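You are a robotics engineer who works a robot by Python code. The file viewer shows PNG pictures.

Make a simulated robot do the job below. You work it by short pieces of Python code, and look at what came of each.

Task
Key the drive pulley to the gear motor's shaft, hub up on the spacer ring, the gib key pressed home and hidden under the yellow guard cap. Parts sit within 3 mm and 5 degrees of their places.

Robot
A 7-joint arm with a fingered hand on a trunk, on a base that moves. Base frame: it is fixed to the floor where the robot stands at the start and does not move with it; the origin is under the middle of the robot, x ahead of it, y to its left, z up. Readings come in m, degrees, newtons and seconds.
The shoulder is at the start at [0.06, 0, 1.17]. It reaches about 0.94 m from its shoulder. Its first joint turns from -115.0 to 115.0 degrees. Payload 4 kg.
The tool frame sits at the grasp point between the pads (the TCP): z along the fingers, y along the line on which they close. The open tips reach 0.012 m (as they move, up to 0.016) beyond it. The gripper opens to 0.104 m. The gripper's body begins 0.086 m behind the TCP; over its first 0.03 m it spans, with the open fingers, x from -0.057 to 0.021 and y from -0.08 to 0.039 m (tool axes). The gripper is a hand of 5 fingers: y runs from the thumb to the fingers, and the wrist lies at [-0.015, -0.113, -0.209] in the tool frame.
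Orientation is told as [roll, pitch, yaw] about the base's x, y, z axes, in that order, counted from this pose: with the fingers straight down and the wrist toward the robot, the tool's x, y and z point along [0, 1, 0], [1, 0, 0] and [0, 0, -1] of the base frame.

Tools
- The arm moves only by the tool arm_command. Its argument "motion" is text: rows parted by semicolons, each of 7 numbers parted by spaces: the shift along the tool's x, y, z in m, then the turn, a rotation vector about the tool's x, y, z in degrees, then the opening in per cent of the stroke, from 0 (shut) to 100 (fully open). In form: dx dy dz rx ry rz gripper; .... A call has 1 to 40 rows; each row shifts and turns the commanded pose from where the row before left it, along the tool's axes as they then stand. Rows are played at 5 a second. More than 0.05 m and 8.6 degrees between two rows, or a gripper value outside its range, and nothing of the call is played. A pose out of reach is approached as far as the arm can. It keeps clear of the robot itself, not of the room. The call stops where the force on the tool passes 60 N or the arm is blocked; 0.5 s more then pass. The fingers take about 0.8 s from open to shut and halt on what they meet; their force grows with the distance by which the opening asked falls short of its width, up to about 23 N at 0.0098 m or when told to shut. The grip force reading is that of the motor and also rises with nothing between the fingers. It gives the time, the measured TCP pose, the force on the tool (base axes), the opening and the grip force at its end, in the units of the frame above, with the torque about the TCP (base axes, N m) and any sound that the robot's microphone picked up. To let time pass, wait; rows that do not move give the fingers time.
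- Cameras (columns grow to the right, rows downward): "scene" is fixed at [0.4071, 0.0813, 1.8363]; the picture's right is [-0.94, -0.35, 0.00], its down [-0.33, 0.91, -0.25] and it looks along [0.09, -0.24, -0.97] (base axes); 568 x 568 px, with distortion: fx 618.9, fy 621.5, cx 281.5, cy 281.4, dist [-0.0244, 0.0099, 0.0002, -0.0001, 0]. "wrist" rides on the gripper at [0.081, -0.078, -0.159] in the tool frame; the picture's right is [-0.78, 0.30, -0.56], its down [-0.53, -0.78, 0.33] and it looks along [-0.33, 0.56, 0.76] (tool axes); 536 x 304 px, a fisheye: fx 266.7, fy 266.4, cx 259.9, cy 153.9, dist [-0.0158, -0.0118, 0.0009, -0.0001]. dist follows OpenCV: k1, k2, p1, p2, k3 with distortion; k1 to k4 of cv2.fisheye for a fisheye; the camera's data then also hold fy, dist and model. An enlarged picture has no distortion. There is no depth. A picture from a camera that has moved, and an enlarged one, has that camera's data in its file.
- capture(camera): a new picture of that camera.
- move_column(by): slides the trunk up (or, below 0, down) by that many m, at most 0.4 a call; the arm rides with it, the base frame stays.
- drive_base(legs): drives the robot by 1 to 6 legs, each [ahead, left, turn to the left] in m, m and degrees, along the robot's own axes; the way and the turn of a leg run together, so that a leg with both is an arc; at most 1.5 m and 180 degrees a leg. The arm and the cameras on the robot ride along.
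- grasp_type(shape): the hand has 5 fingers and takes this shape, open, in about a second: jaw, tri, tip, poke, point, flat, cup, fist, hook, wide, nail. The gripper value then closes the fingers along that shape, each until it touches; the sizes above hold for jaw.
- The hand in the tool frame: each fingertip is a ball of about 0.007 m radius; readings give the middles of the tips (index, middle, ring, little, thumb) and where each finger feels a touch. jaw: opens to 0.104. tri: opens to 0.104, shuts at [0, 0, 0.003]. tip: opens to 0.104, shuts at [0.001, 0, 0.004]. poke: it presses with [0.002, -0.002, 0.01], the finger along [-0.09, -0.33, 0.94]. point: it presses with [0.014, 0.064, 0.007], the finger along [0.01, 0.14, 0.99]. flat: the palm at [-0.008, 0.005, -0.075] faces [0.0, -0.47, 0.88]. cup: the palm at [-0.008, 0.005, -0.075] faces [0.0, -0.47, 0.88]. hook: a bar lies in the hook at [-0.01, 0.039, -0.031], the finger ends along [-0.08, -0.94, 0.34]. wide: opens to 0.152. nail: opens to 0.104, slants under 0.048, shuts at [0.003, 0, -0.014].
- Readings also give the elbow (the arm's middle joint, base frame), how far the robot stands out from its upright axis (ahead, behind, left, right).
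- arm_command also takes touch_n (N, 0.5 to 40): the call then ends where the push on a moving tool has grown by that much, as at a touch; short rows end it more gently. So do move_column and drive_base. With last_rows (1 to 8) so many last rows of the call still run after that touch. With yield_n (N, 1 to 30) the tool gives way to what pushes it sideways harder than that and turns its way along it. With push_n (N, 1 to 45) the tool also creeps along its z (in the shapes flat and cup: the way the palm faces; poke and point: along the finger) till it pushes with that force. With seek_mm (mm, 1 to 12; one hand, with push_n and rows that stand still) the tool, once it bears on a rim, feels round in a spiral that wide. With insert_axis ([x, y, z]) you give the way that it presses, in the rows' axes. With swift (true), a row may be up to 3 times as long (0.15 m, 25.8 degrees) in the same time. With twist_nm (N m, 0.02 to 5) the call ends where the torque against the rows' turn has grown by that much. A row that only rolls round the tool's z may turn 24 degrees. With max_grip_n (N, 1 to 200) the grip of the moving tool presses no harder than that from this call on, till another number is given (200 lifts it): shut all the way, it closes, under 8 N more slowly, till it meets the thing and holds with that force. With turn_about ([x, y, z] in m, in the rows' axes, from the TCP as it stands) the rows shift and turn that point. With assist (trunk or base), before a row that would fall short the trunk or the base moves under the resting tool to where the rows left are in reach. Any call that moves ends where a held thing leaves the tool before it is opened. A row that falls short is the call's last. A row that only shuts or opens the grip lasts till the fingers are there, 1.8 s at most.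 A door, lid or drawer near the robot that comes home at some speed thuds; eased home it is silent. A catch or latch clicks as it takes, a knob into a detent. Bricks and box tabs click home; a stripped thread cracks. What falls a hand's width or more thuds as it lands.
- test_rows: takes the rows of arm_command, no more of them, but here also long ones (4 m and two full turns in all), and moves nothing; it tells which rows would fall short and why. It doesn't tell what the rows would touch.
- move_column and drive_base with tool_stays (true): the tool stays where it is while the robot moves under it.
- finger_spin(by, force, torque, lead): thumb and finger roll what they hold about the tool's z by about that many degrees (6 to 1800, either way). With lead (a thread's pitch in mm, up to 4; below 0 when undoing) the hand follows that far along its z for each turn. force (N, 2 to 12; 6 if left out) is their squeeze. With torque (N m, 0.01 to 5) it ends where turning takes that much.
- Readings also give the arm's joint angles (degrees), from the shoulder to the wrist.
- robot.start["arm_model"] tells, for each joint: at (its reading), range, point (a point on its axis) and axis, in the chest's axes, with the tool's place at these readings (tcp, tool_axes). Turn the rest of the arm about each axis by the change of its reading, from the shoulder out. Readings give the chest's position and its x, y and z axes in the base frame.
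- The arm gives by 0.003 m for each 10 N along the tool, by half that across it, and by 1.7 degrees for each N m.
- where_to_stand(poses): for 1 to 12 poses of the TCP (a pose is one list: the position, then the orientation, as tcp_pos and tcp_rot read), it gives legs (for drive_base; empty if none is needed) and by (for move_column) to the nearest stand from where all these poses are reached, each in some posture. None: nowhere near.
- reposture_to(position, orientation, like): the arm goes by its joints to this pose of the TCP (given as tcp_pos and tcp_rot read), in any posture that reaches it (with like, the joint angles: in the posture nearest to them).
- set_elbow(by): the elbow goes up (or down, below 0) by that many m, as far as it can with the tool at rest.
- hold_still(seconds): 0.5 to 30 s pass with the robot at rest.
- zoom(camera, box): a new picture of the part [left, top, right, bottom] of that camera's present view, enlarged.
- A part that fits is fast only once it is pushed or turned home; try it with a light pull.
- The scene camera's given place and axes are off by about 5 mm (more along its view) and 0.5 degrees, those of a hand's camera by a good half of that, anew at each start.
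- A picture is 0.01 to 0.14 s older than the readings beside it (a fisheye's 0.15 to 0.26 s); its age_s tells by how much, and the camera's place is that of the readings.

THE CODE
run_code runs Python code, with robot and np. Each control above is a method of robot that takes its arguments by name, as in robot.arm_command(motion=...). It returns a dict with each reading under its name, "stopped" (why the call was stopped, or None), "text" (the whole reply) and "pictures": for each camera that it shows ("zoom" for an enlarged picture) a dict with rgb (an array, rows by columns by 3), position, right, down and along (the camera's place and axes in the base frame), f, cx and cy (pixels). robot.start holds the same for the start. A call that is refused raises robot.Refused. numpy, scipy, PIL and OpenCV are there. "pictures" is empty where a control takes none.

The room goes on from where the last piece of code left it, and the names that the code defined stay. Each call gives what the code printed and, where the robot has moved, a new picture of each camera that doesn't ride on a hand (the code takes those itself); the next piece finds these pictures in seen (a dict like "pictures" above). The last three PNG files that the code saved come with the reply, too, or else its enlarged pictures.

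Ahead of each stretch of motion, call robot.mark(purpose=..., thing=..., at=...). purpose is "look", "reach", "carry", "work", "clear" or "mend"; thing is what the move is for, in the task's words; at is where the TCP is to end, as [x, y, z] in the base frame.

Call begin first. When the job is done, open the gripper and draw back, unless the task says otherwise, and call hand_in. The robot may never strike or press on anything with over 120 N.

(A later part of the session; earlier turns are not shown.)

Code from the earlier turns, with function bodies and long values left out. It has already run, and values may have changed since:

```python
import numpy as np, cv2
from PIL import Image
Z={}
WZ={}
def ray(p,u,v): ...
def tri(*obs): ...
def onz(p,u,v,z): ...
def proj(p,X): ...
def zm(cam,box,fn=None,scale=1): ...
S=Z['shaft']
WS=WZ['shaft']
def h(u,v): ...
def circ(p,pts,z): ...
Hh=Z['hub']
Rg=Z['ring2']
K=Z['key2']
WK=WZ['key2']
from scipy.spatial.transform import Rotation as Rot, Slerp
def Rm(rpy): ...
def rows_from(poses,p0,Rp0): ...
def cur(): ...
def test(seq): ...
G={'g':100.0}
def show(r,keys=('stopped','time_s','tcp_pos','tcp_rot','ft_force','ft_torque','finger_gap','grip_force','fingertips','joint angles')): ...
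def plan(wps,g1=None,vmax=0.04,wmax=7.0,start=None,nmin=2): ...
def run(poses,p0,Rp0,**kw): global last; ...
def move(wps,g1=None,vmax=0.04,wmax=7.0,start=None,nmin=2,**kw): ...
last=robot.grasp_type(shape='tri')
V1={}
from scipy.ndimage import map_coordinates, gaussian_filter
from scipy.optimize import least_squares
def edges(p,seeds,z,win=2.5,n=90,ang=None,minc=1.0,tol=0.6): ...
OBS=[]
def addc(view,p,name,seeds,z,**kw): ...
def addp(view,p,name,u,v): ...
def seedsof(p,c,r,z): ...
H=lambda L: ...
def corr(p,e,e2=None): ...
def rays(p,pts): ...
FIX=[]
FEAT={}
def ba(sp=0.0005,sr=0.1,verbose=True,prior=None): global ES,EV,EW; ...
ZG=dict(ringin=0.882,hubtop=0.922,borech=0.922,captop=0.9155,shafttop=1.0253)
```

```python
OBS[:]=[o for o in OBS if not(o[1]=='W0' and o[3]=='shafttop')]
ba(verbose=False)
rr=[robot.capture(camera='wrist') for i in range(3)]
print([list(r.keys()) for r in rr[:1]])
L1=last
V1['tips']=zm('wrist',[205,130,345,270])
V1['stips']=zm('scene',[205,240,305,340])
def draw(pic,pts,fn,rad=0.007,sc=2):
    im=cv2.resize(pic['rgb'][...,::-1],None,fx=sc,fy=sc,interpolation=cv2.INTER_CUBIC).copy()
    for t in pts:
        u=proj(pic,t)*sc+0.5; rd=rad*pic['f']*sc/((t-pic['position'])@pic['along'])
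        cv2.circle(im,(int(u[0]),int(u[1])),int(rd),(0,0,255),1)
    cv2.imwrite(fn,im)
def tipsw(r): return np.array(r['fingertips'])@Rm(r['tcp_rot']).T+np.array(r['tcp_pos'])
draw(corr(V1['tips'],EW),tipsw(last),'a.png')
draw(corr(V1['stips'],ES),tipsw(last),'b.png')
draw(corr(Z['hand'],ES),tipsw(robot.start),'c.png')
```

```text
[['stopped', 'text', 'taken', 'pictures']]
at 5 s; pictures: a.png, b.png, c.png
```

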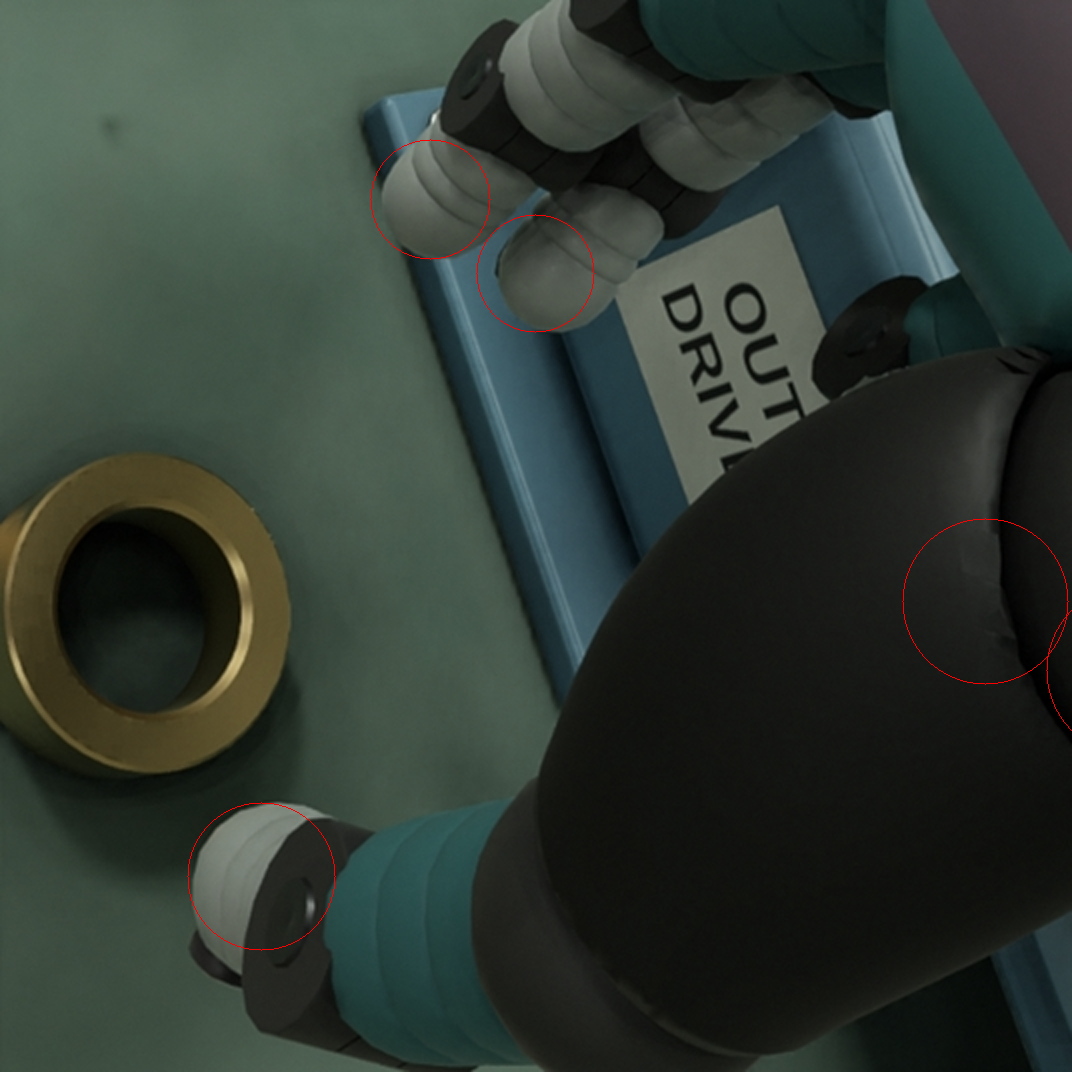

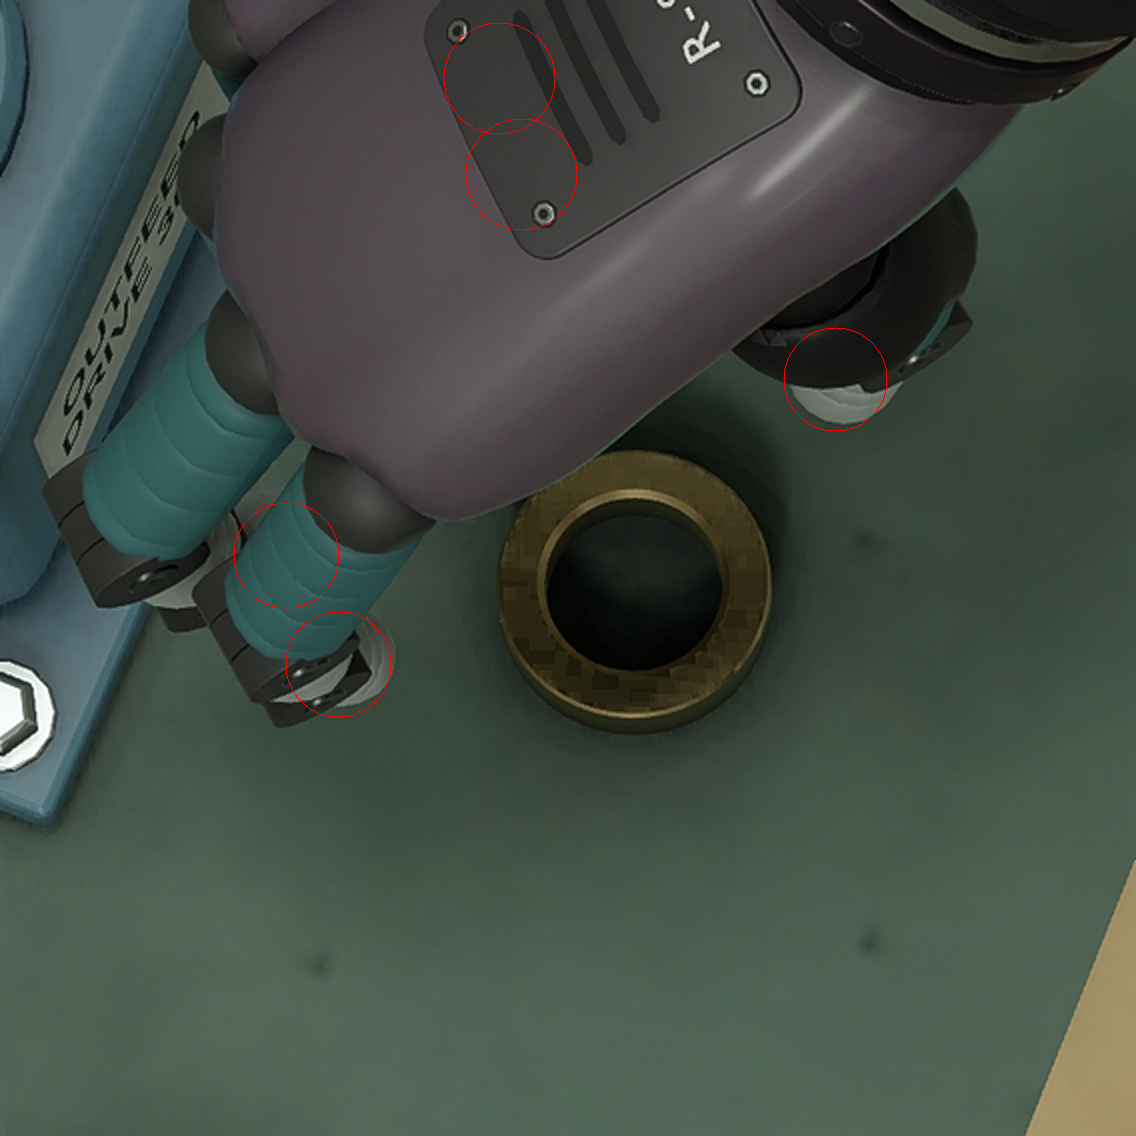

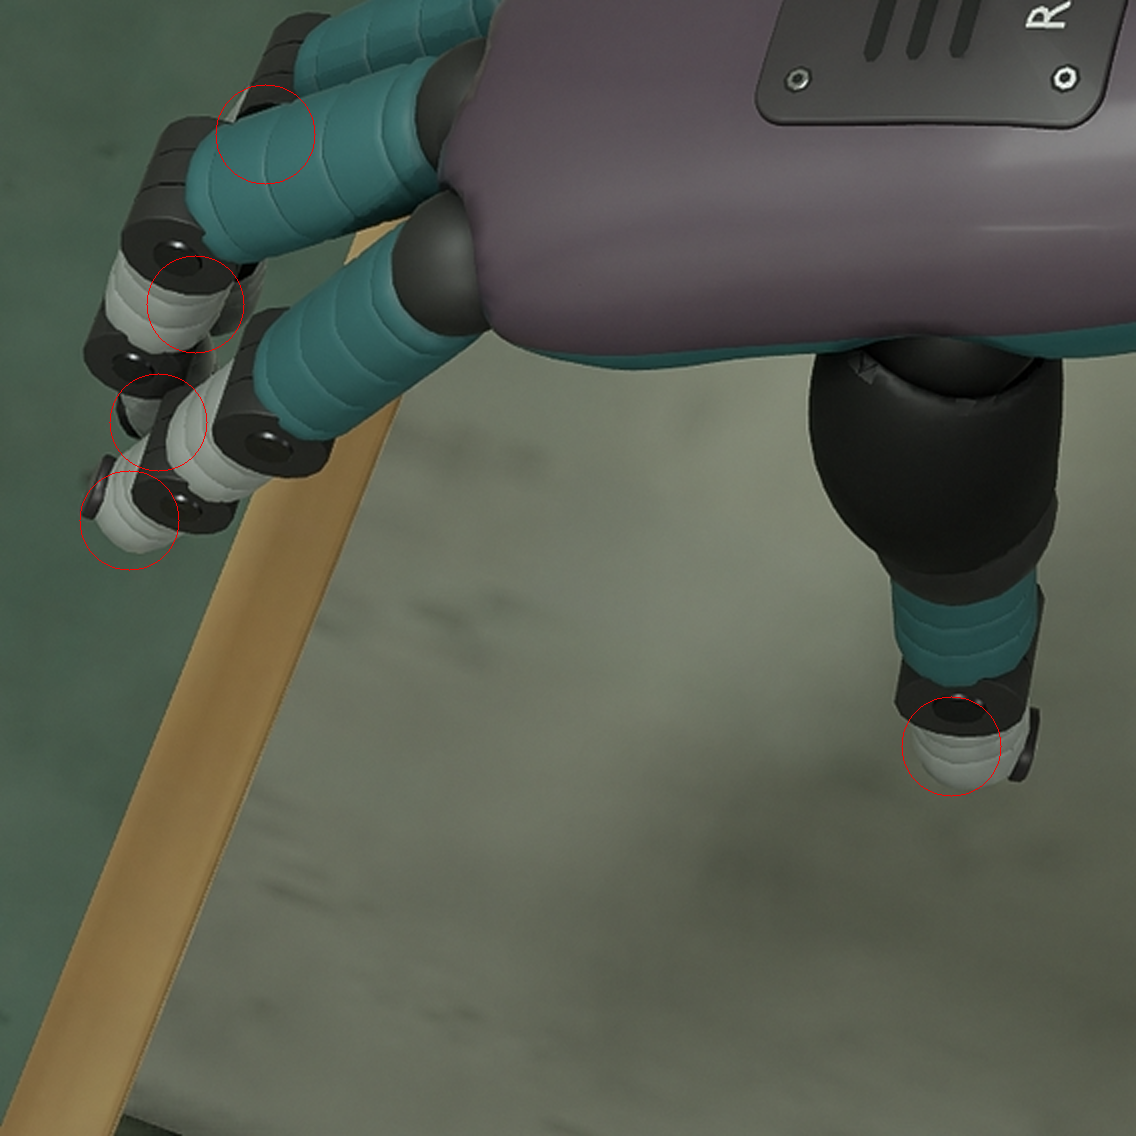

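```python
t1=tipsw(L1);t0=tipsw(robot.start)
FIX[:]=[('W1',V1['tips'],*h(441,200),t1[0],0.001),('W1',V1['tips'],*h(556,274),t1[1],0.001),('W1',V1['tips'],*h(266,876),t1[4],0.001),
 ('W0',WZ['fing'],*h(243,400),t0[0],0.0015),('W0',WZ['fing'],*h(434,547),t0[1],0.0015),('W0',WZ['fing'],*h(657,648),t0[2],0.0015),('W0',WZ['thumb'],*h(500,600),t0[4],0.0015),
 ('S',V1['stips'],*h(840,372),t1[4],0.001),('S',V1['stips'],*h(344,657),t1[0],0.001),
 ('S',Z['hand'],*h(966,738),t0[4],0.0015),('S',Z['hand'],*h(143,503),t0[0],0.0015)]
ba()
def cw(p,view=None): return corr(p,EW,EV.get(view))
def cs(p): return corr(p,ES)
def zfor(p,u,v,c,r):
    zs=np.arange(0.85,1.15,0.0001);o,d=ray(p,u,v)
    P=o+np.outer((zs-o[2])/d[2],d);e=np.linalg.norm(P[:,:2]-c[:2],axis=1)-r
    return zs[np.where(np.diff(np.sign(e))!=0)[0]]
F=FEAT['ringin']
print('ring outer',circ(cw(V1['ring'],'W1'),H([(270,500),(565,157),(887,510),(595,852)]),F[2]-0.0005))
print('ring bottom',zfor(cw(V1['ring'],'W1'),*h(196,530),F,0.019))
F=FEAT['hubtop']
print('pulley bottom',zfor(cw(V1['hub'],'W1'),*h(440,882),F,0.048),'step',zfor(cw(V1['hub'],'W1'),*h(600,605),F,0.022),zfor(cw(V1['hub'],'W1'),*h(600,633),F,0.025),zfor(cw(V1['hub'],'W1'),*h(600,676),F,0.025))
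F=FEAT['captop']
print('cap',circ(cw(V1['cap'],'W1'),H([(410,335),(510,205),(760,742),(550,630),(845,690)]),F[2]-0.003))
print('cap bottom',zfor(cw(V1['cap'],'W1'),*h(230,810),F,0.0255))
```

```text
S ringin 0.17; S hubtop 0.17; S borech 0.26; S captop 0.16; S shafttop 0.18; W1 ringin 0.23; W1 hubtop 0.25; W1 borech 0.22; W1 captop 0.34; W0 ringin 0.17; W0 hubtop 0.3; W0 borech 0.39; W0 captop 0.26; S boltA 0.63; W0 boltA 0.92; S boltB 0.75; W0 boltB 2.07; S blk1 0.04; W0 blk1 0.11; S blk2 0.15; W0 blk2 0.39; S blk4 0.03; W0 blk4 0.06; S keyt2 0.05; W0 keyt2 0.13; S keyt1 0.06; W0 keyt1 0.15; S kwb1 0.06; W0 kwb1 0.13; S kwb2 0.0; W0 kwb2 0.0; S pk1 0.12; W0 pk1 0.23; S pk2 0.41; W0 pk2 0.72; W1 pk1 0.23; W1 pk2 0.23; fix W1 [ 0.27 -0.37]; fix W1 [-0.7  -0.22]; fix W1 [0.82 0.72]; fix W0 [-0.34  0.72]; fix W0 [-0.61 -0.26]; fix W0 [-0.45  0.01]; fix W0 [ 0.41 -0.17]; fix S [ 0.21 -0.19]; fix S [-0.22 -0.13]; fix S [-0.07 -0.16]; fix S [-0.27  0.51]; 
cost 29.453812211162642
scene [-0.0005 -0.0027  0.0029] [-0.0711  0.3205 -0.3905] wrist [-0.0012  0.0003  0.0035] [-0.0622 -0.3    -0.0026] [0.0006 0.0007 0.001 ]
W0 [-0.      0.0001 -0.0001] [ 0.0239 -0.0214  0.0573]
W1 [ 0.0001 -0.      0.0001] [-0.0346  0.0229 -0.0509]
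ringin [ 0.5132 -0.1272  0.8942  0.0132] [0.0006 0.0004 0.0013]
hubtop [0.5267 0.0408 0.9279 0.0209] [0.0008 0.0005 0.0012]
borech [0.5267 0.0408 0.928  0.0129] [0.0008 0.0005 0.0012]
captop [0.6861 0.0042 0.9202 0.0225] [0.001  0.0007 0.0012]
shafttop [ 0.5811 -0.0879  1.2132  0.0078] [ 70.5863  68.0548 254.1624]
boltA [ 0.5878 -0.0794  0.8954] [0.0009 0.0006 0.0016]
boltB [ 0.5853 -0.1934  0.8966] [0.0009 0.0007 0.0018]
blk1 [ 0.5236 -0.3184  0.9081] [0.0008 0.0007 0.0015]
blk2 [ 0.4842 -0.3174  0.908 ] [0.0008 0.0007 0.0016]
blk4 [ 0.5247 -0.271   0.9082] [0.0007 0.0006 0.0015]
keyt2 [ 0.5005 -0.2908  0.9392] [0.0007 0.0006 0.0014]
keyt1 [ 0.5083 -0.2909  0.9389] [0.0007 0.0006 0.0014]
kwb1 [ 0.6215 -0.1331  0.9917] [0.0008 0.0006 0.0012]
kwb2 [ 0.6215 -0.1416  0.9919] [0.0008 0.0006 0.0012]
pk1 [0.5386 0.0303 0.9279] [0.0008 0.0005 0.0012]
pk2 [0.5317 0.0256 0.928 ] [0.0008 0.0005 0.0012]
ring outer (array([ 0.5132, -0.1272]), np.float64(0.018883565737195733), np.float64(6.312669140200872e-05))
ring bottom [0.8834]
pulley bottom [0.8838] step [0.8701 0.9143] [0.8617 0.9134] [0.8533 0.9069]
cap (array([0.6862, 0.0042]), np.float64(0.02546333490505697), np.float64(3.895029874781755e-05))
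cap bottom [0.8821]
at 5 s; pictures: none, as the robot has not moved
```

```python
robot.mark(purpose='reach',thing='spacer ring',at=[0.5132,-0.1272,0.8955])
move([((0.5136,-0.1272,0.918),45),((0.5132,-0.1272,0.8955),45)],g1=52,vmax=0.012,touch_n=4)
```

```text
time_s: 7.0
tcp_pos: [0.5123, -0.1275, 0.8952]
tcp_rot: [0.0, -0.1, 45.2]
ft_force: [0.8, 0.1, -0.1]
ft_torque: [0.0, 0.0, -0.02]
finger_gap: 0.054
grip_force: 0.0
shape: tri
fingertips: [[0.0084, 0.0342, 0.0047], [-0.0086, 0.034, 0.0042], [-0.0257, -0.0064, -0.0557], [-0.0362, -0.0084, -0.0622], [-0.0004, -0.035, 0.0027]]
joint angles: [42.5, 49.3, 16.5, 101.1, 49.2, 31.9, -120.4]
elbow: [0.2549, -0.1815, 1.3988]
joints allow a turn about the tool's z of: [20.0, -150.0]
trunk travel left (down, up): [-0.75, 0.24]
robot x, y, heading: [0.0001, -0.0005, -0.1]
stands out: [0.573, 0.276, 0.276, 0.276]
chest position: [0.002, 0.0003, 1.1711]
chest axes: [[1.0, 0.0, -0.0014], [0.0, 1.0, 0.0004], [0.0014, -0.0004, 1.0]]
at 7 s; pictures: scene
```

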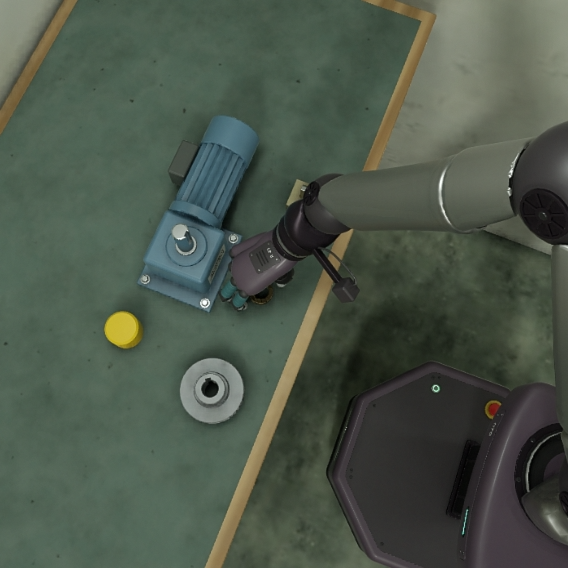

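```python
def wbox(X,size):
    w=robot.capture(camera='wrist')['pictures']['wrist'];q=corr(w,EW)
    d=np.array(X)-q['position'];v=np.array([[[d@q['right'],d@q['down'],d@q['along']]]])
    Kk=np.array([[w['f'],0,w['cx']],[0,w['fy'],w['cy']],[0,0,1]])
    u=cv2.fisheye.projectPoints(v,np.zeros(3),np.zeros(3),Kk,np.array(w['dist']))[0][0,0]
    l=int(np.clip(u[0]-size/2,0,536-size));t=int(np.clip(u[1]-size/2,0,304-size))
    return [l,t,l+size,t+size]
def wz(X,size,fn=None): return zm('wrist',wbox(X,size),fn,2)
def sz(X,size,fn=None):
    s=robot.start['pictures']['scene'];u=proj(corr(s,ES),np.array(X))
    l=int(u[0]-size/2);t=int(u[1]-size/2);return zm('scene',[l,t,l+size,t+size],fn,2)
def autoc(view,p,name,z=None,c=None,r=None,**kw):
    F=FEAT[name];q=cs(p) if view=='S' else cw(p,view)
    seeds=seedsof(q,F[:2],F[3],F[2])
    pts,c,r,e=edges(q,seeds,F[2],**kw);print(view,name,len(pts),'d',(c-F[:2]).round(5),round(r-F[3],5),round(e,2))
    OBS.append(('c',view,p,name,pts));return pts
V2={}
V2['ring']=wz(FEAT['ringin'][:3],90,'a.png')
V2['hub']=wz(FEAT['hubtop'][:3],80,'b.png')
autoc('W2',V2['ring'],'ringin',win=4);
def grip(g,**kw):
    global last
    last=robot.arm_command(motion='0 0 0 0 0 0 %.1f'%g,**kw);G['g']=g;print(last['text'])
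grip(0,max_grip_n=15)
V2['held']=wz(FEAT['ringin'][:3],90,'c.png')
```

```text
W2 ringin 46 d [-0.0003  0.0005] -0.00028 0.14
time_s: 8.9
tcp_pos: [0.5124, -0.1271, 0.895]
tcp_rot: [0.0, -0.1, 45.2]
ft_force: [0.9, 0.8, 0.7]
mean force: [0.05, -0.2, -0.03]
ft_torque: [0.01, -0.04, -0.01]
finger_gap: 0.0304
grip_force: 11.7
shape: tri
fingertips: [[0.0092, 0.0205, 0.0043], [-0.0082, 0.022, 0.0042], [-0.0246, -0.0064, -0.0619], [-0.0355, -0.0071, -0.0674], [0.0002, -0.0246, 0.0039]]
touch: [[0.009, 0.0169, 0.0043], [-0.0063, 0.0176, 0.0035], -, -, [0.0005, -0.0198, 0.0028]]
joint angles: [42.5, 49.3, 16.5, 101.1, 49.2, 31.8, -120.4]
elbow: [0.2549, -0.1815, 1.3988]
joints allow a turn about the tool's z of: [20.0, -150.0]
trunk travel left (down, up): [-0.75, 0.24]
robot x, y, heading: [0.0001, -0.0005, -0.1]
stands out: [0.573, 0.276, 0.276, 0.276]
chest position: [0.0021, 0.0003, 1.1711]
chest axes: [[1.0, 0.0, -0.0015], [0.0, 1.0, 0.0003], [0.0015, -0.0003, 1.0]]
at 9 s; pictures: scene, a.png, b.png, c.png
```

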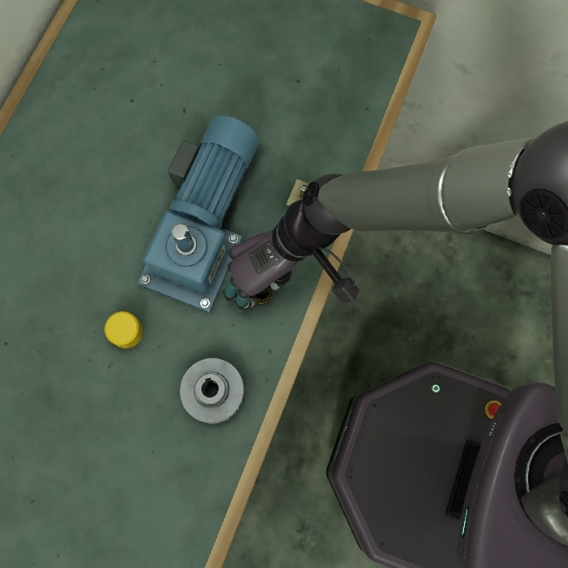

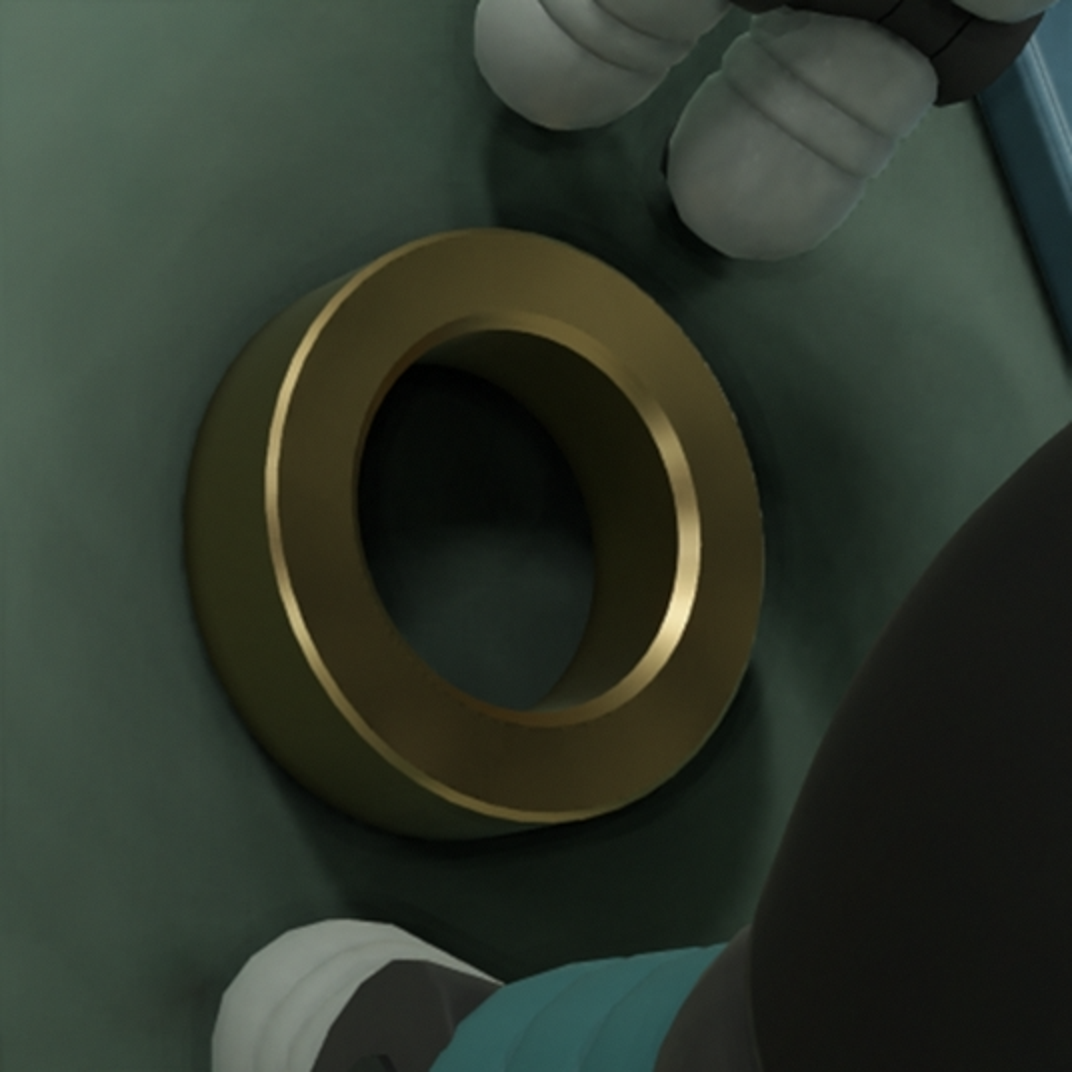

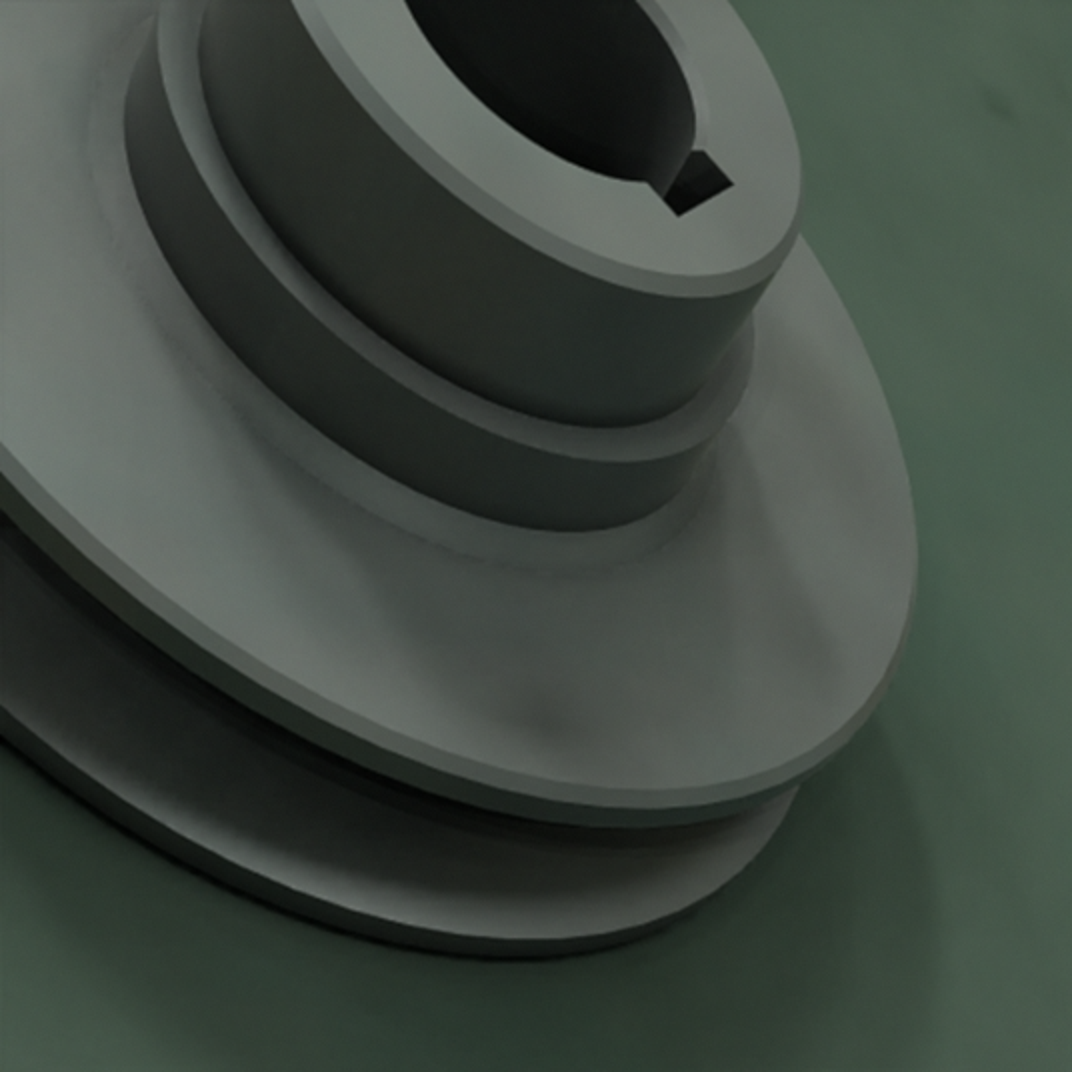

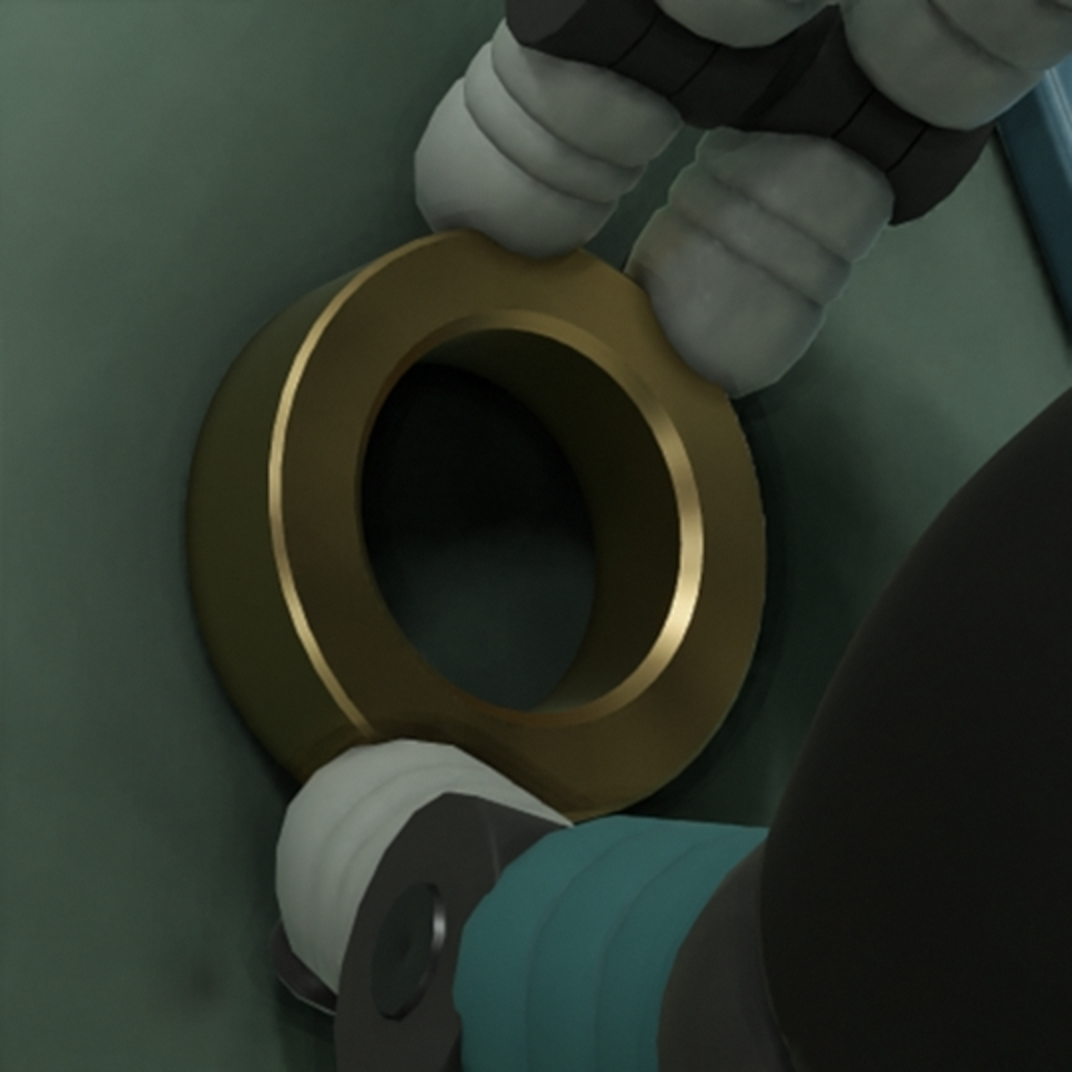

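```python
OBS.pop()
addc('W2',V2['ring'],'ringin',H([(351,490),(500,310),(701,540),(545,727),(650,385),(660,680)]),0.8942+0.0025,win=2)
addp('W2',V2['hub'],'pk1',*h(734,184));addp('W2',V2['hub'],'pk2',*h(679,216))
addp('S',S,'kwt1',*h(563,510));addp('W0',WS,'kwt1',*h(546,402));addp('S',S,'kwt2',*h(632,362));addp('W0',WS,'kwt2',*h(614,456))
FEAT['shafttop']=np.array([0.6325,-0.1375,1.029,0.0102])
PRI=[('shafttop',2,1.029,0.002)]
ba(prior=PRI)
L2=last
robot.mark(purpose='carry',thing='spacer ring',at=[0.6325,-0.1375,0.985])
move([((0.514,-0.127,0.94),45),((0.555,-0.131,1.05),45),((0.6322,-0.1378,1.068),45)],vmax=0.035)
V3={}
V3['both']=wz([0.6325,-0.1375,1.045],130,'a.png')
V3['s']=sz([0.6325,-0.1375,1.045],60,'b.png')
```

```text
W2 ringin 68 [ 0.5134 -0.1275] 0.01328 0.14
S ringin 0.17; S hubtop 0.18; S borech 0.26; S captop 0.16; S shafttop 0.19; W1 ringin 0.24; W1 hubtop 0.26; W1 borech 0.22; W1 captop 0.34; W0 ringin 0.17; W0 hubtop 0.3; W0 borech 0.38; W0 captop 0.26; S boltA 0.64; W0 boltA 0.94; S boltB 0.75; W0 boltB 2.09; S blk1 0.04; W0 blk1 0.1; S blk2 0.16; W0 blk2 0.41; S blk4 0.02; W0 blk4 0.05; S keyt2 0.1; W0 keyt2 0.23; S keyt1 0.1; W0 keyt1 0.24; S kwb1 0.16; W0 kwb1 0.36; S kwb2 0.1; W0 kwb2 0.22; S pk1 0.16; W0 pk1 0.23; S pk2 0.53; W0 pk2 0.7; W1 pk1 0.23; W1 pk2 0.16; W2 ringin 0.23; W2 pk1 0.04; W2 pk2 0.16; S kwt1 0.08; W0 kwt1 0.17; S kwt2 0.23; W0 kwt2 0.59; fix W1 [ 0.3  -0.37]; fix W1 [-0.65 -0.23]; fix W1 [0.89 0.79]; fix W0 [-0.47  0.68]; fix W0 [-0.74 -0.31]; fix W0 [-0.6  -0.06]; fix W0 [ 0.34 -0.31]; fix S [ 0.37 -0.3 ]; fix S [ 0.03 -0.22]; fix S [-0.22 -0.36]; fix S [-0.33  0.42]; 
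cost 33.444478803490384
scene [-0.0009 -0.0018  0.0021] [-0.0251  0.3345 -0.3424] wrist [-0.0011  0.0003  0.0031] [-0.0895 -0.2958  0.0049] [0.0006 0.0006 0.001 ]
W0 [ 0.0001  0.0001 -0.0001] [ 0.0387 -0.0213  0.0391]
W1 [ 0.0002  0.0002 -0.0004] [-0.0165  0.0264 -0.0727]
W2 [-0.0002 -0.0003  0.0006] [-0.028  -0.0116  0.0252]
ringin [ 0.5134 -0.1271  0.8937  0.0133] [0.0006 0.0004 0.0013]
hubtop [0.527  0.0411 0.9275 0.021 ] [0.0008 0.0005 0.0012]
borech [0.527  0.0411 0.9276 0.0129] [0.0008 0.0005 0.0012]
captop [0.6866 0.0042 0.9198 0.0225] [0.001  0.0007 0.0012]
shafttop [ 0.6325 -0.1372  1.029   0.0101] [0.0008 0.0008 0.002 ]
boltA [ 0.5882 -0.0794  0.895 ] [0.0009 0.0006 0.0016]
boltB [ 0.5856 -0.1935  0.8961] [0.0009 0.0007 0.0018]
blk1 [ 0.5237 -0.3187  0.9077] [0.0008 0.0007 0.0015]
blk2 [ 0.4842 -0.3176  0.9076] [0.0008 0.0007 0.0015]
blk4 [ 0.5248 -0.2712  0.9077] [0.0007 0.0006 0.0015]
keyt2 [ 0.5006 -0.2909  0.9388] [0.0007 0.0006 0.0014]
keyt1 [ 0.5084 -0.2911  0.9385] [0.0007 0.0006 0.0014]
kwb1 [ 0.6218 -0.1331  0.9913] [0.0008 0.0006 0.0012]
kwb2 [ 0.6218 -0.1416  0.9915] [0.0008 0.0006 0.0012]
pk1 [0.539  0.0305 0.9275] [0.0008 0.0005 0.0012]
pk2 [0.5321 0.0259 0.9276] [0.0008 0.0005 0.0012]
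kwt1 [ 0.6253 -0.1334  1.0276] [0.0008 0.0006 0.0011]
kwt2 [ 0.6251 -0.1415  1.0275] [0.0008 0.0006 0.0012]
time_s: 10.8
tcp_pos: [0.5357, -0.1279, 1.018]
tcp_rot: [0.2, -0.1, 44.7]
ft_force: [-0.3, 0.4, -0.8]
ft_torque: [-0.04, 0.01, -0.03]
finger_gap: 0.0056
grip_force: 0.1
shape: tri
fingertips: [[0.0093, 0.0097, 0.0043], [-0.0092, 0.009, 0.0043], [-0.0253, -0.0073, -0.0553], [-0.0357, -0.0082, -0.0613], [0.0002, -0.0122, 0.0032]]
joint angles: [37.0, 34.7, 11.5, 97.0, 42.4, 45.3, -102.4]
elbow: [0.2179, -0.1208, 1.4591]
joints allow a turn about the tool's z of: [260.0, -140.0]
trunk travel left (down, up): [-0.75, 0.24]
robot x, y, heading: [0.0001, -0.0005, -0.1]
stands out: [0.596, 0.276, 0.276, 0.282]
chest position: [0.0018, 0.0003, 1.1714]
chest axes: [[1.0, 0.0, -0.0013], [0.0, 1.0, 0.0004], [0.0013, -0.0004, 1.0]]
stopped in row 7: the held thing left the tool; the commanded pose is now the measured one
at 11 s; pictures: scene, a.png, b.png
```

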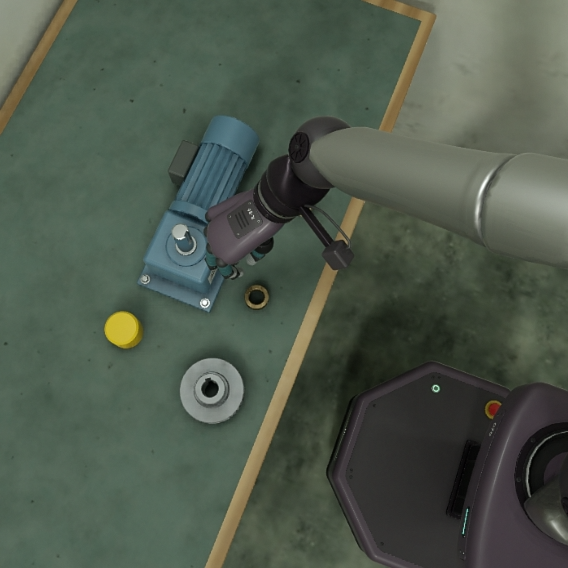

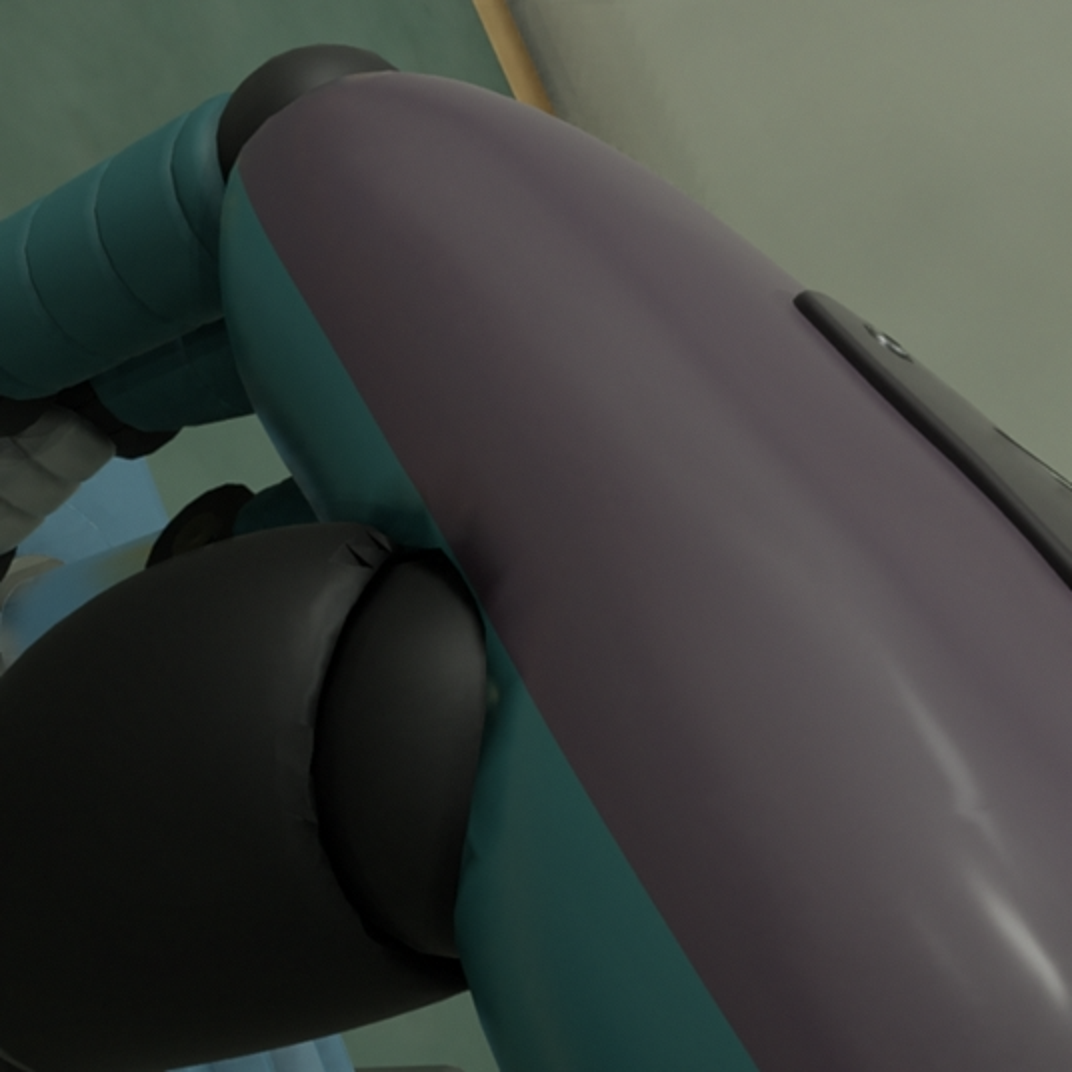

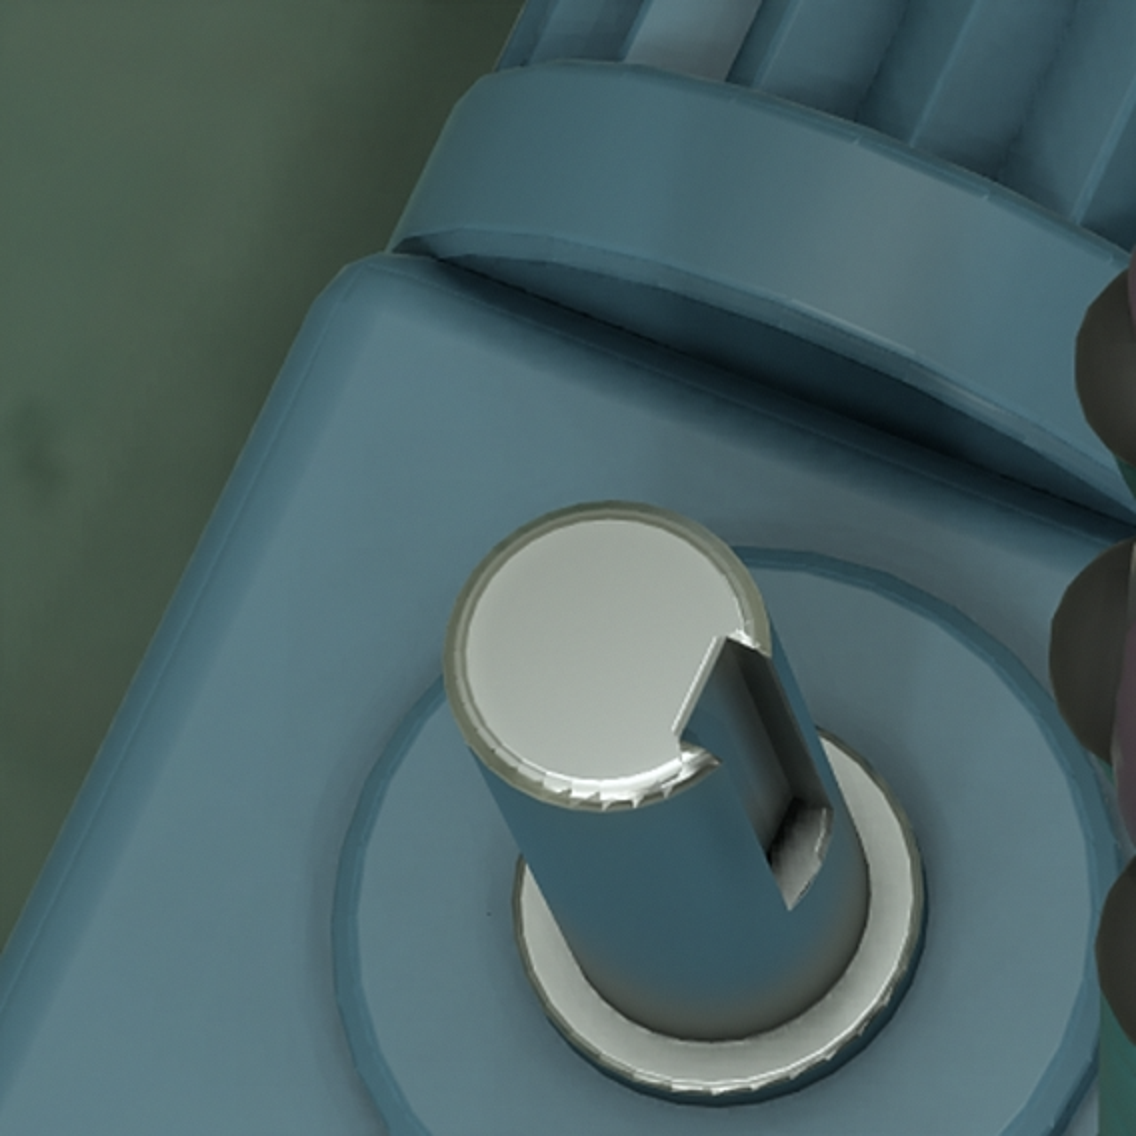

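```python
R3=zm('scene',[240,280,274,314],'a.png',2)
R3w=wz([0.518,-0.118,0.893],50,'b.png')
draw(cw(V2['held'],'W2'),list(tipsw(L2))+[Rm(L2['tcp_rot'])@np.array(t)+L2['tcp_pos'] for t in L2['touch'] if not isinstance(t,str) and t is not None],'c.png') if not isinstance(L2['touch'],str) else print(L2['touch'])
```

```text
at 11 s; pictures: a.png, b.png, c.png
```

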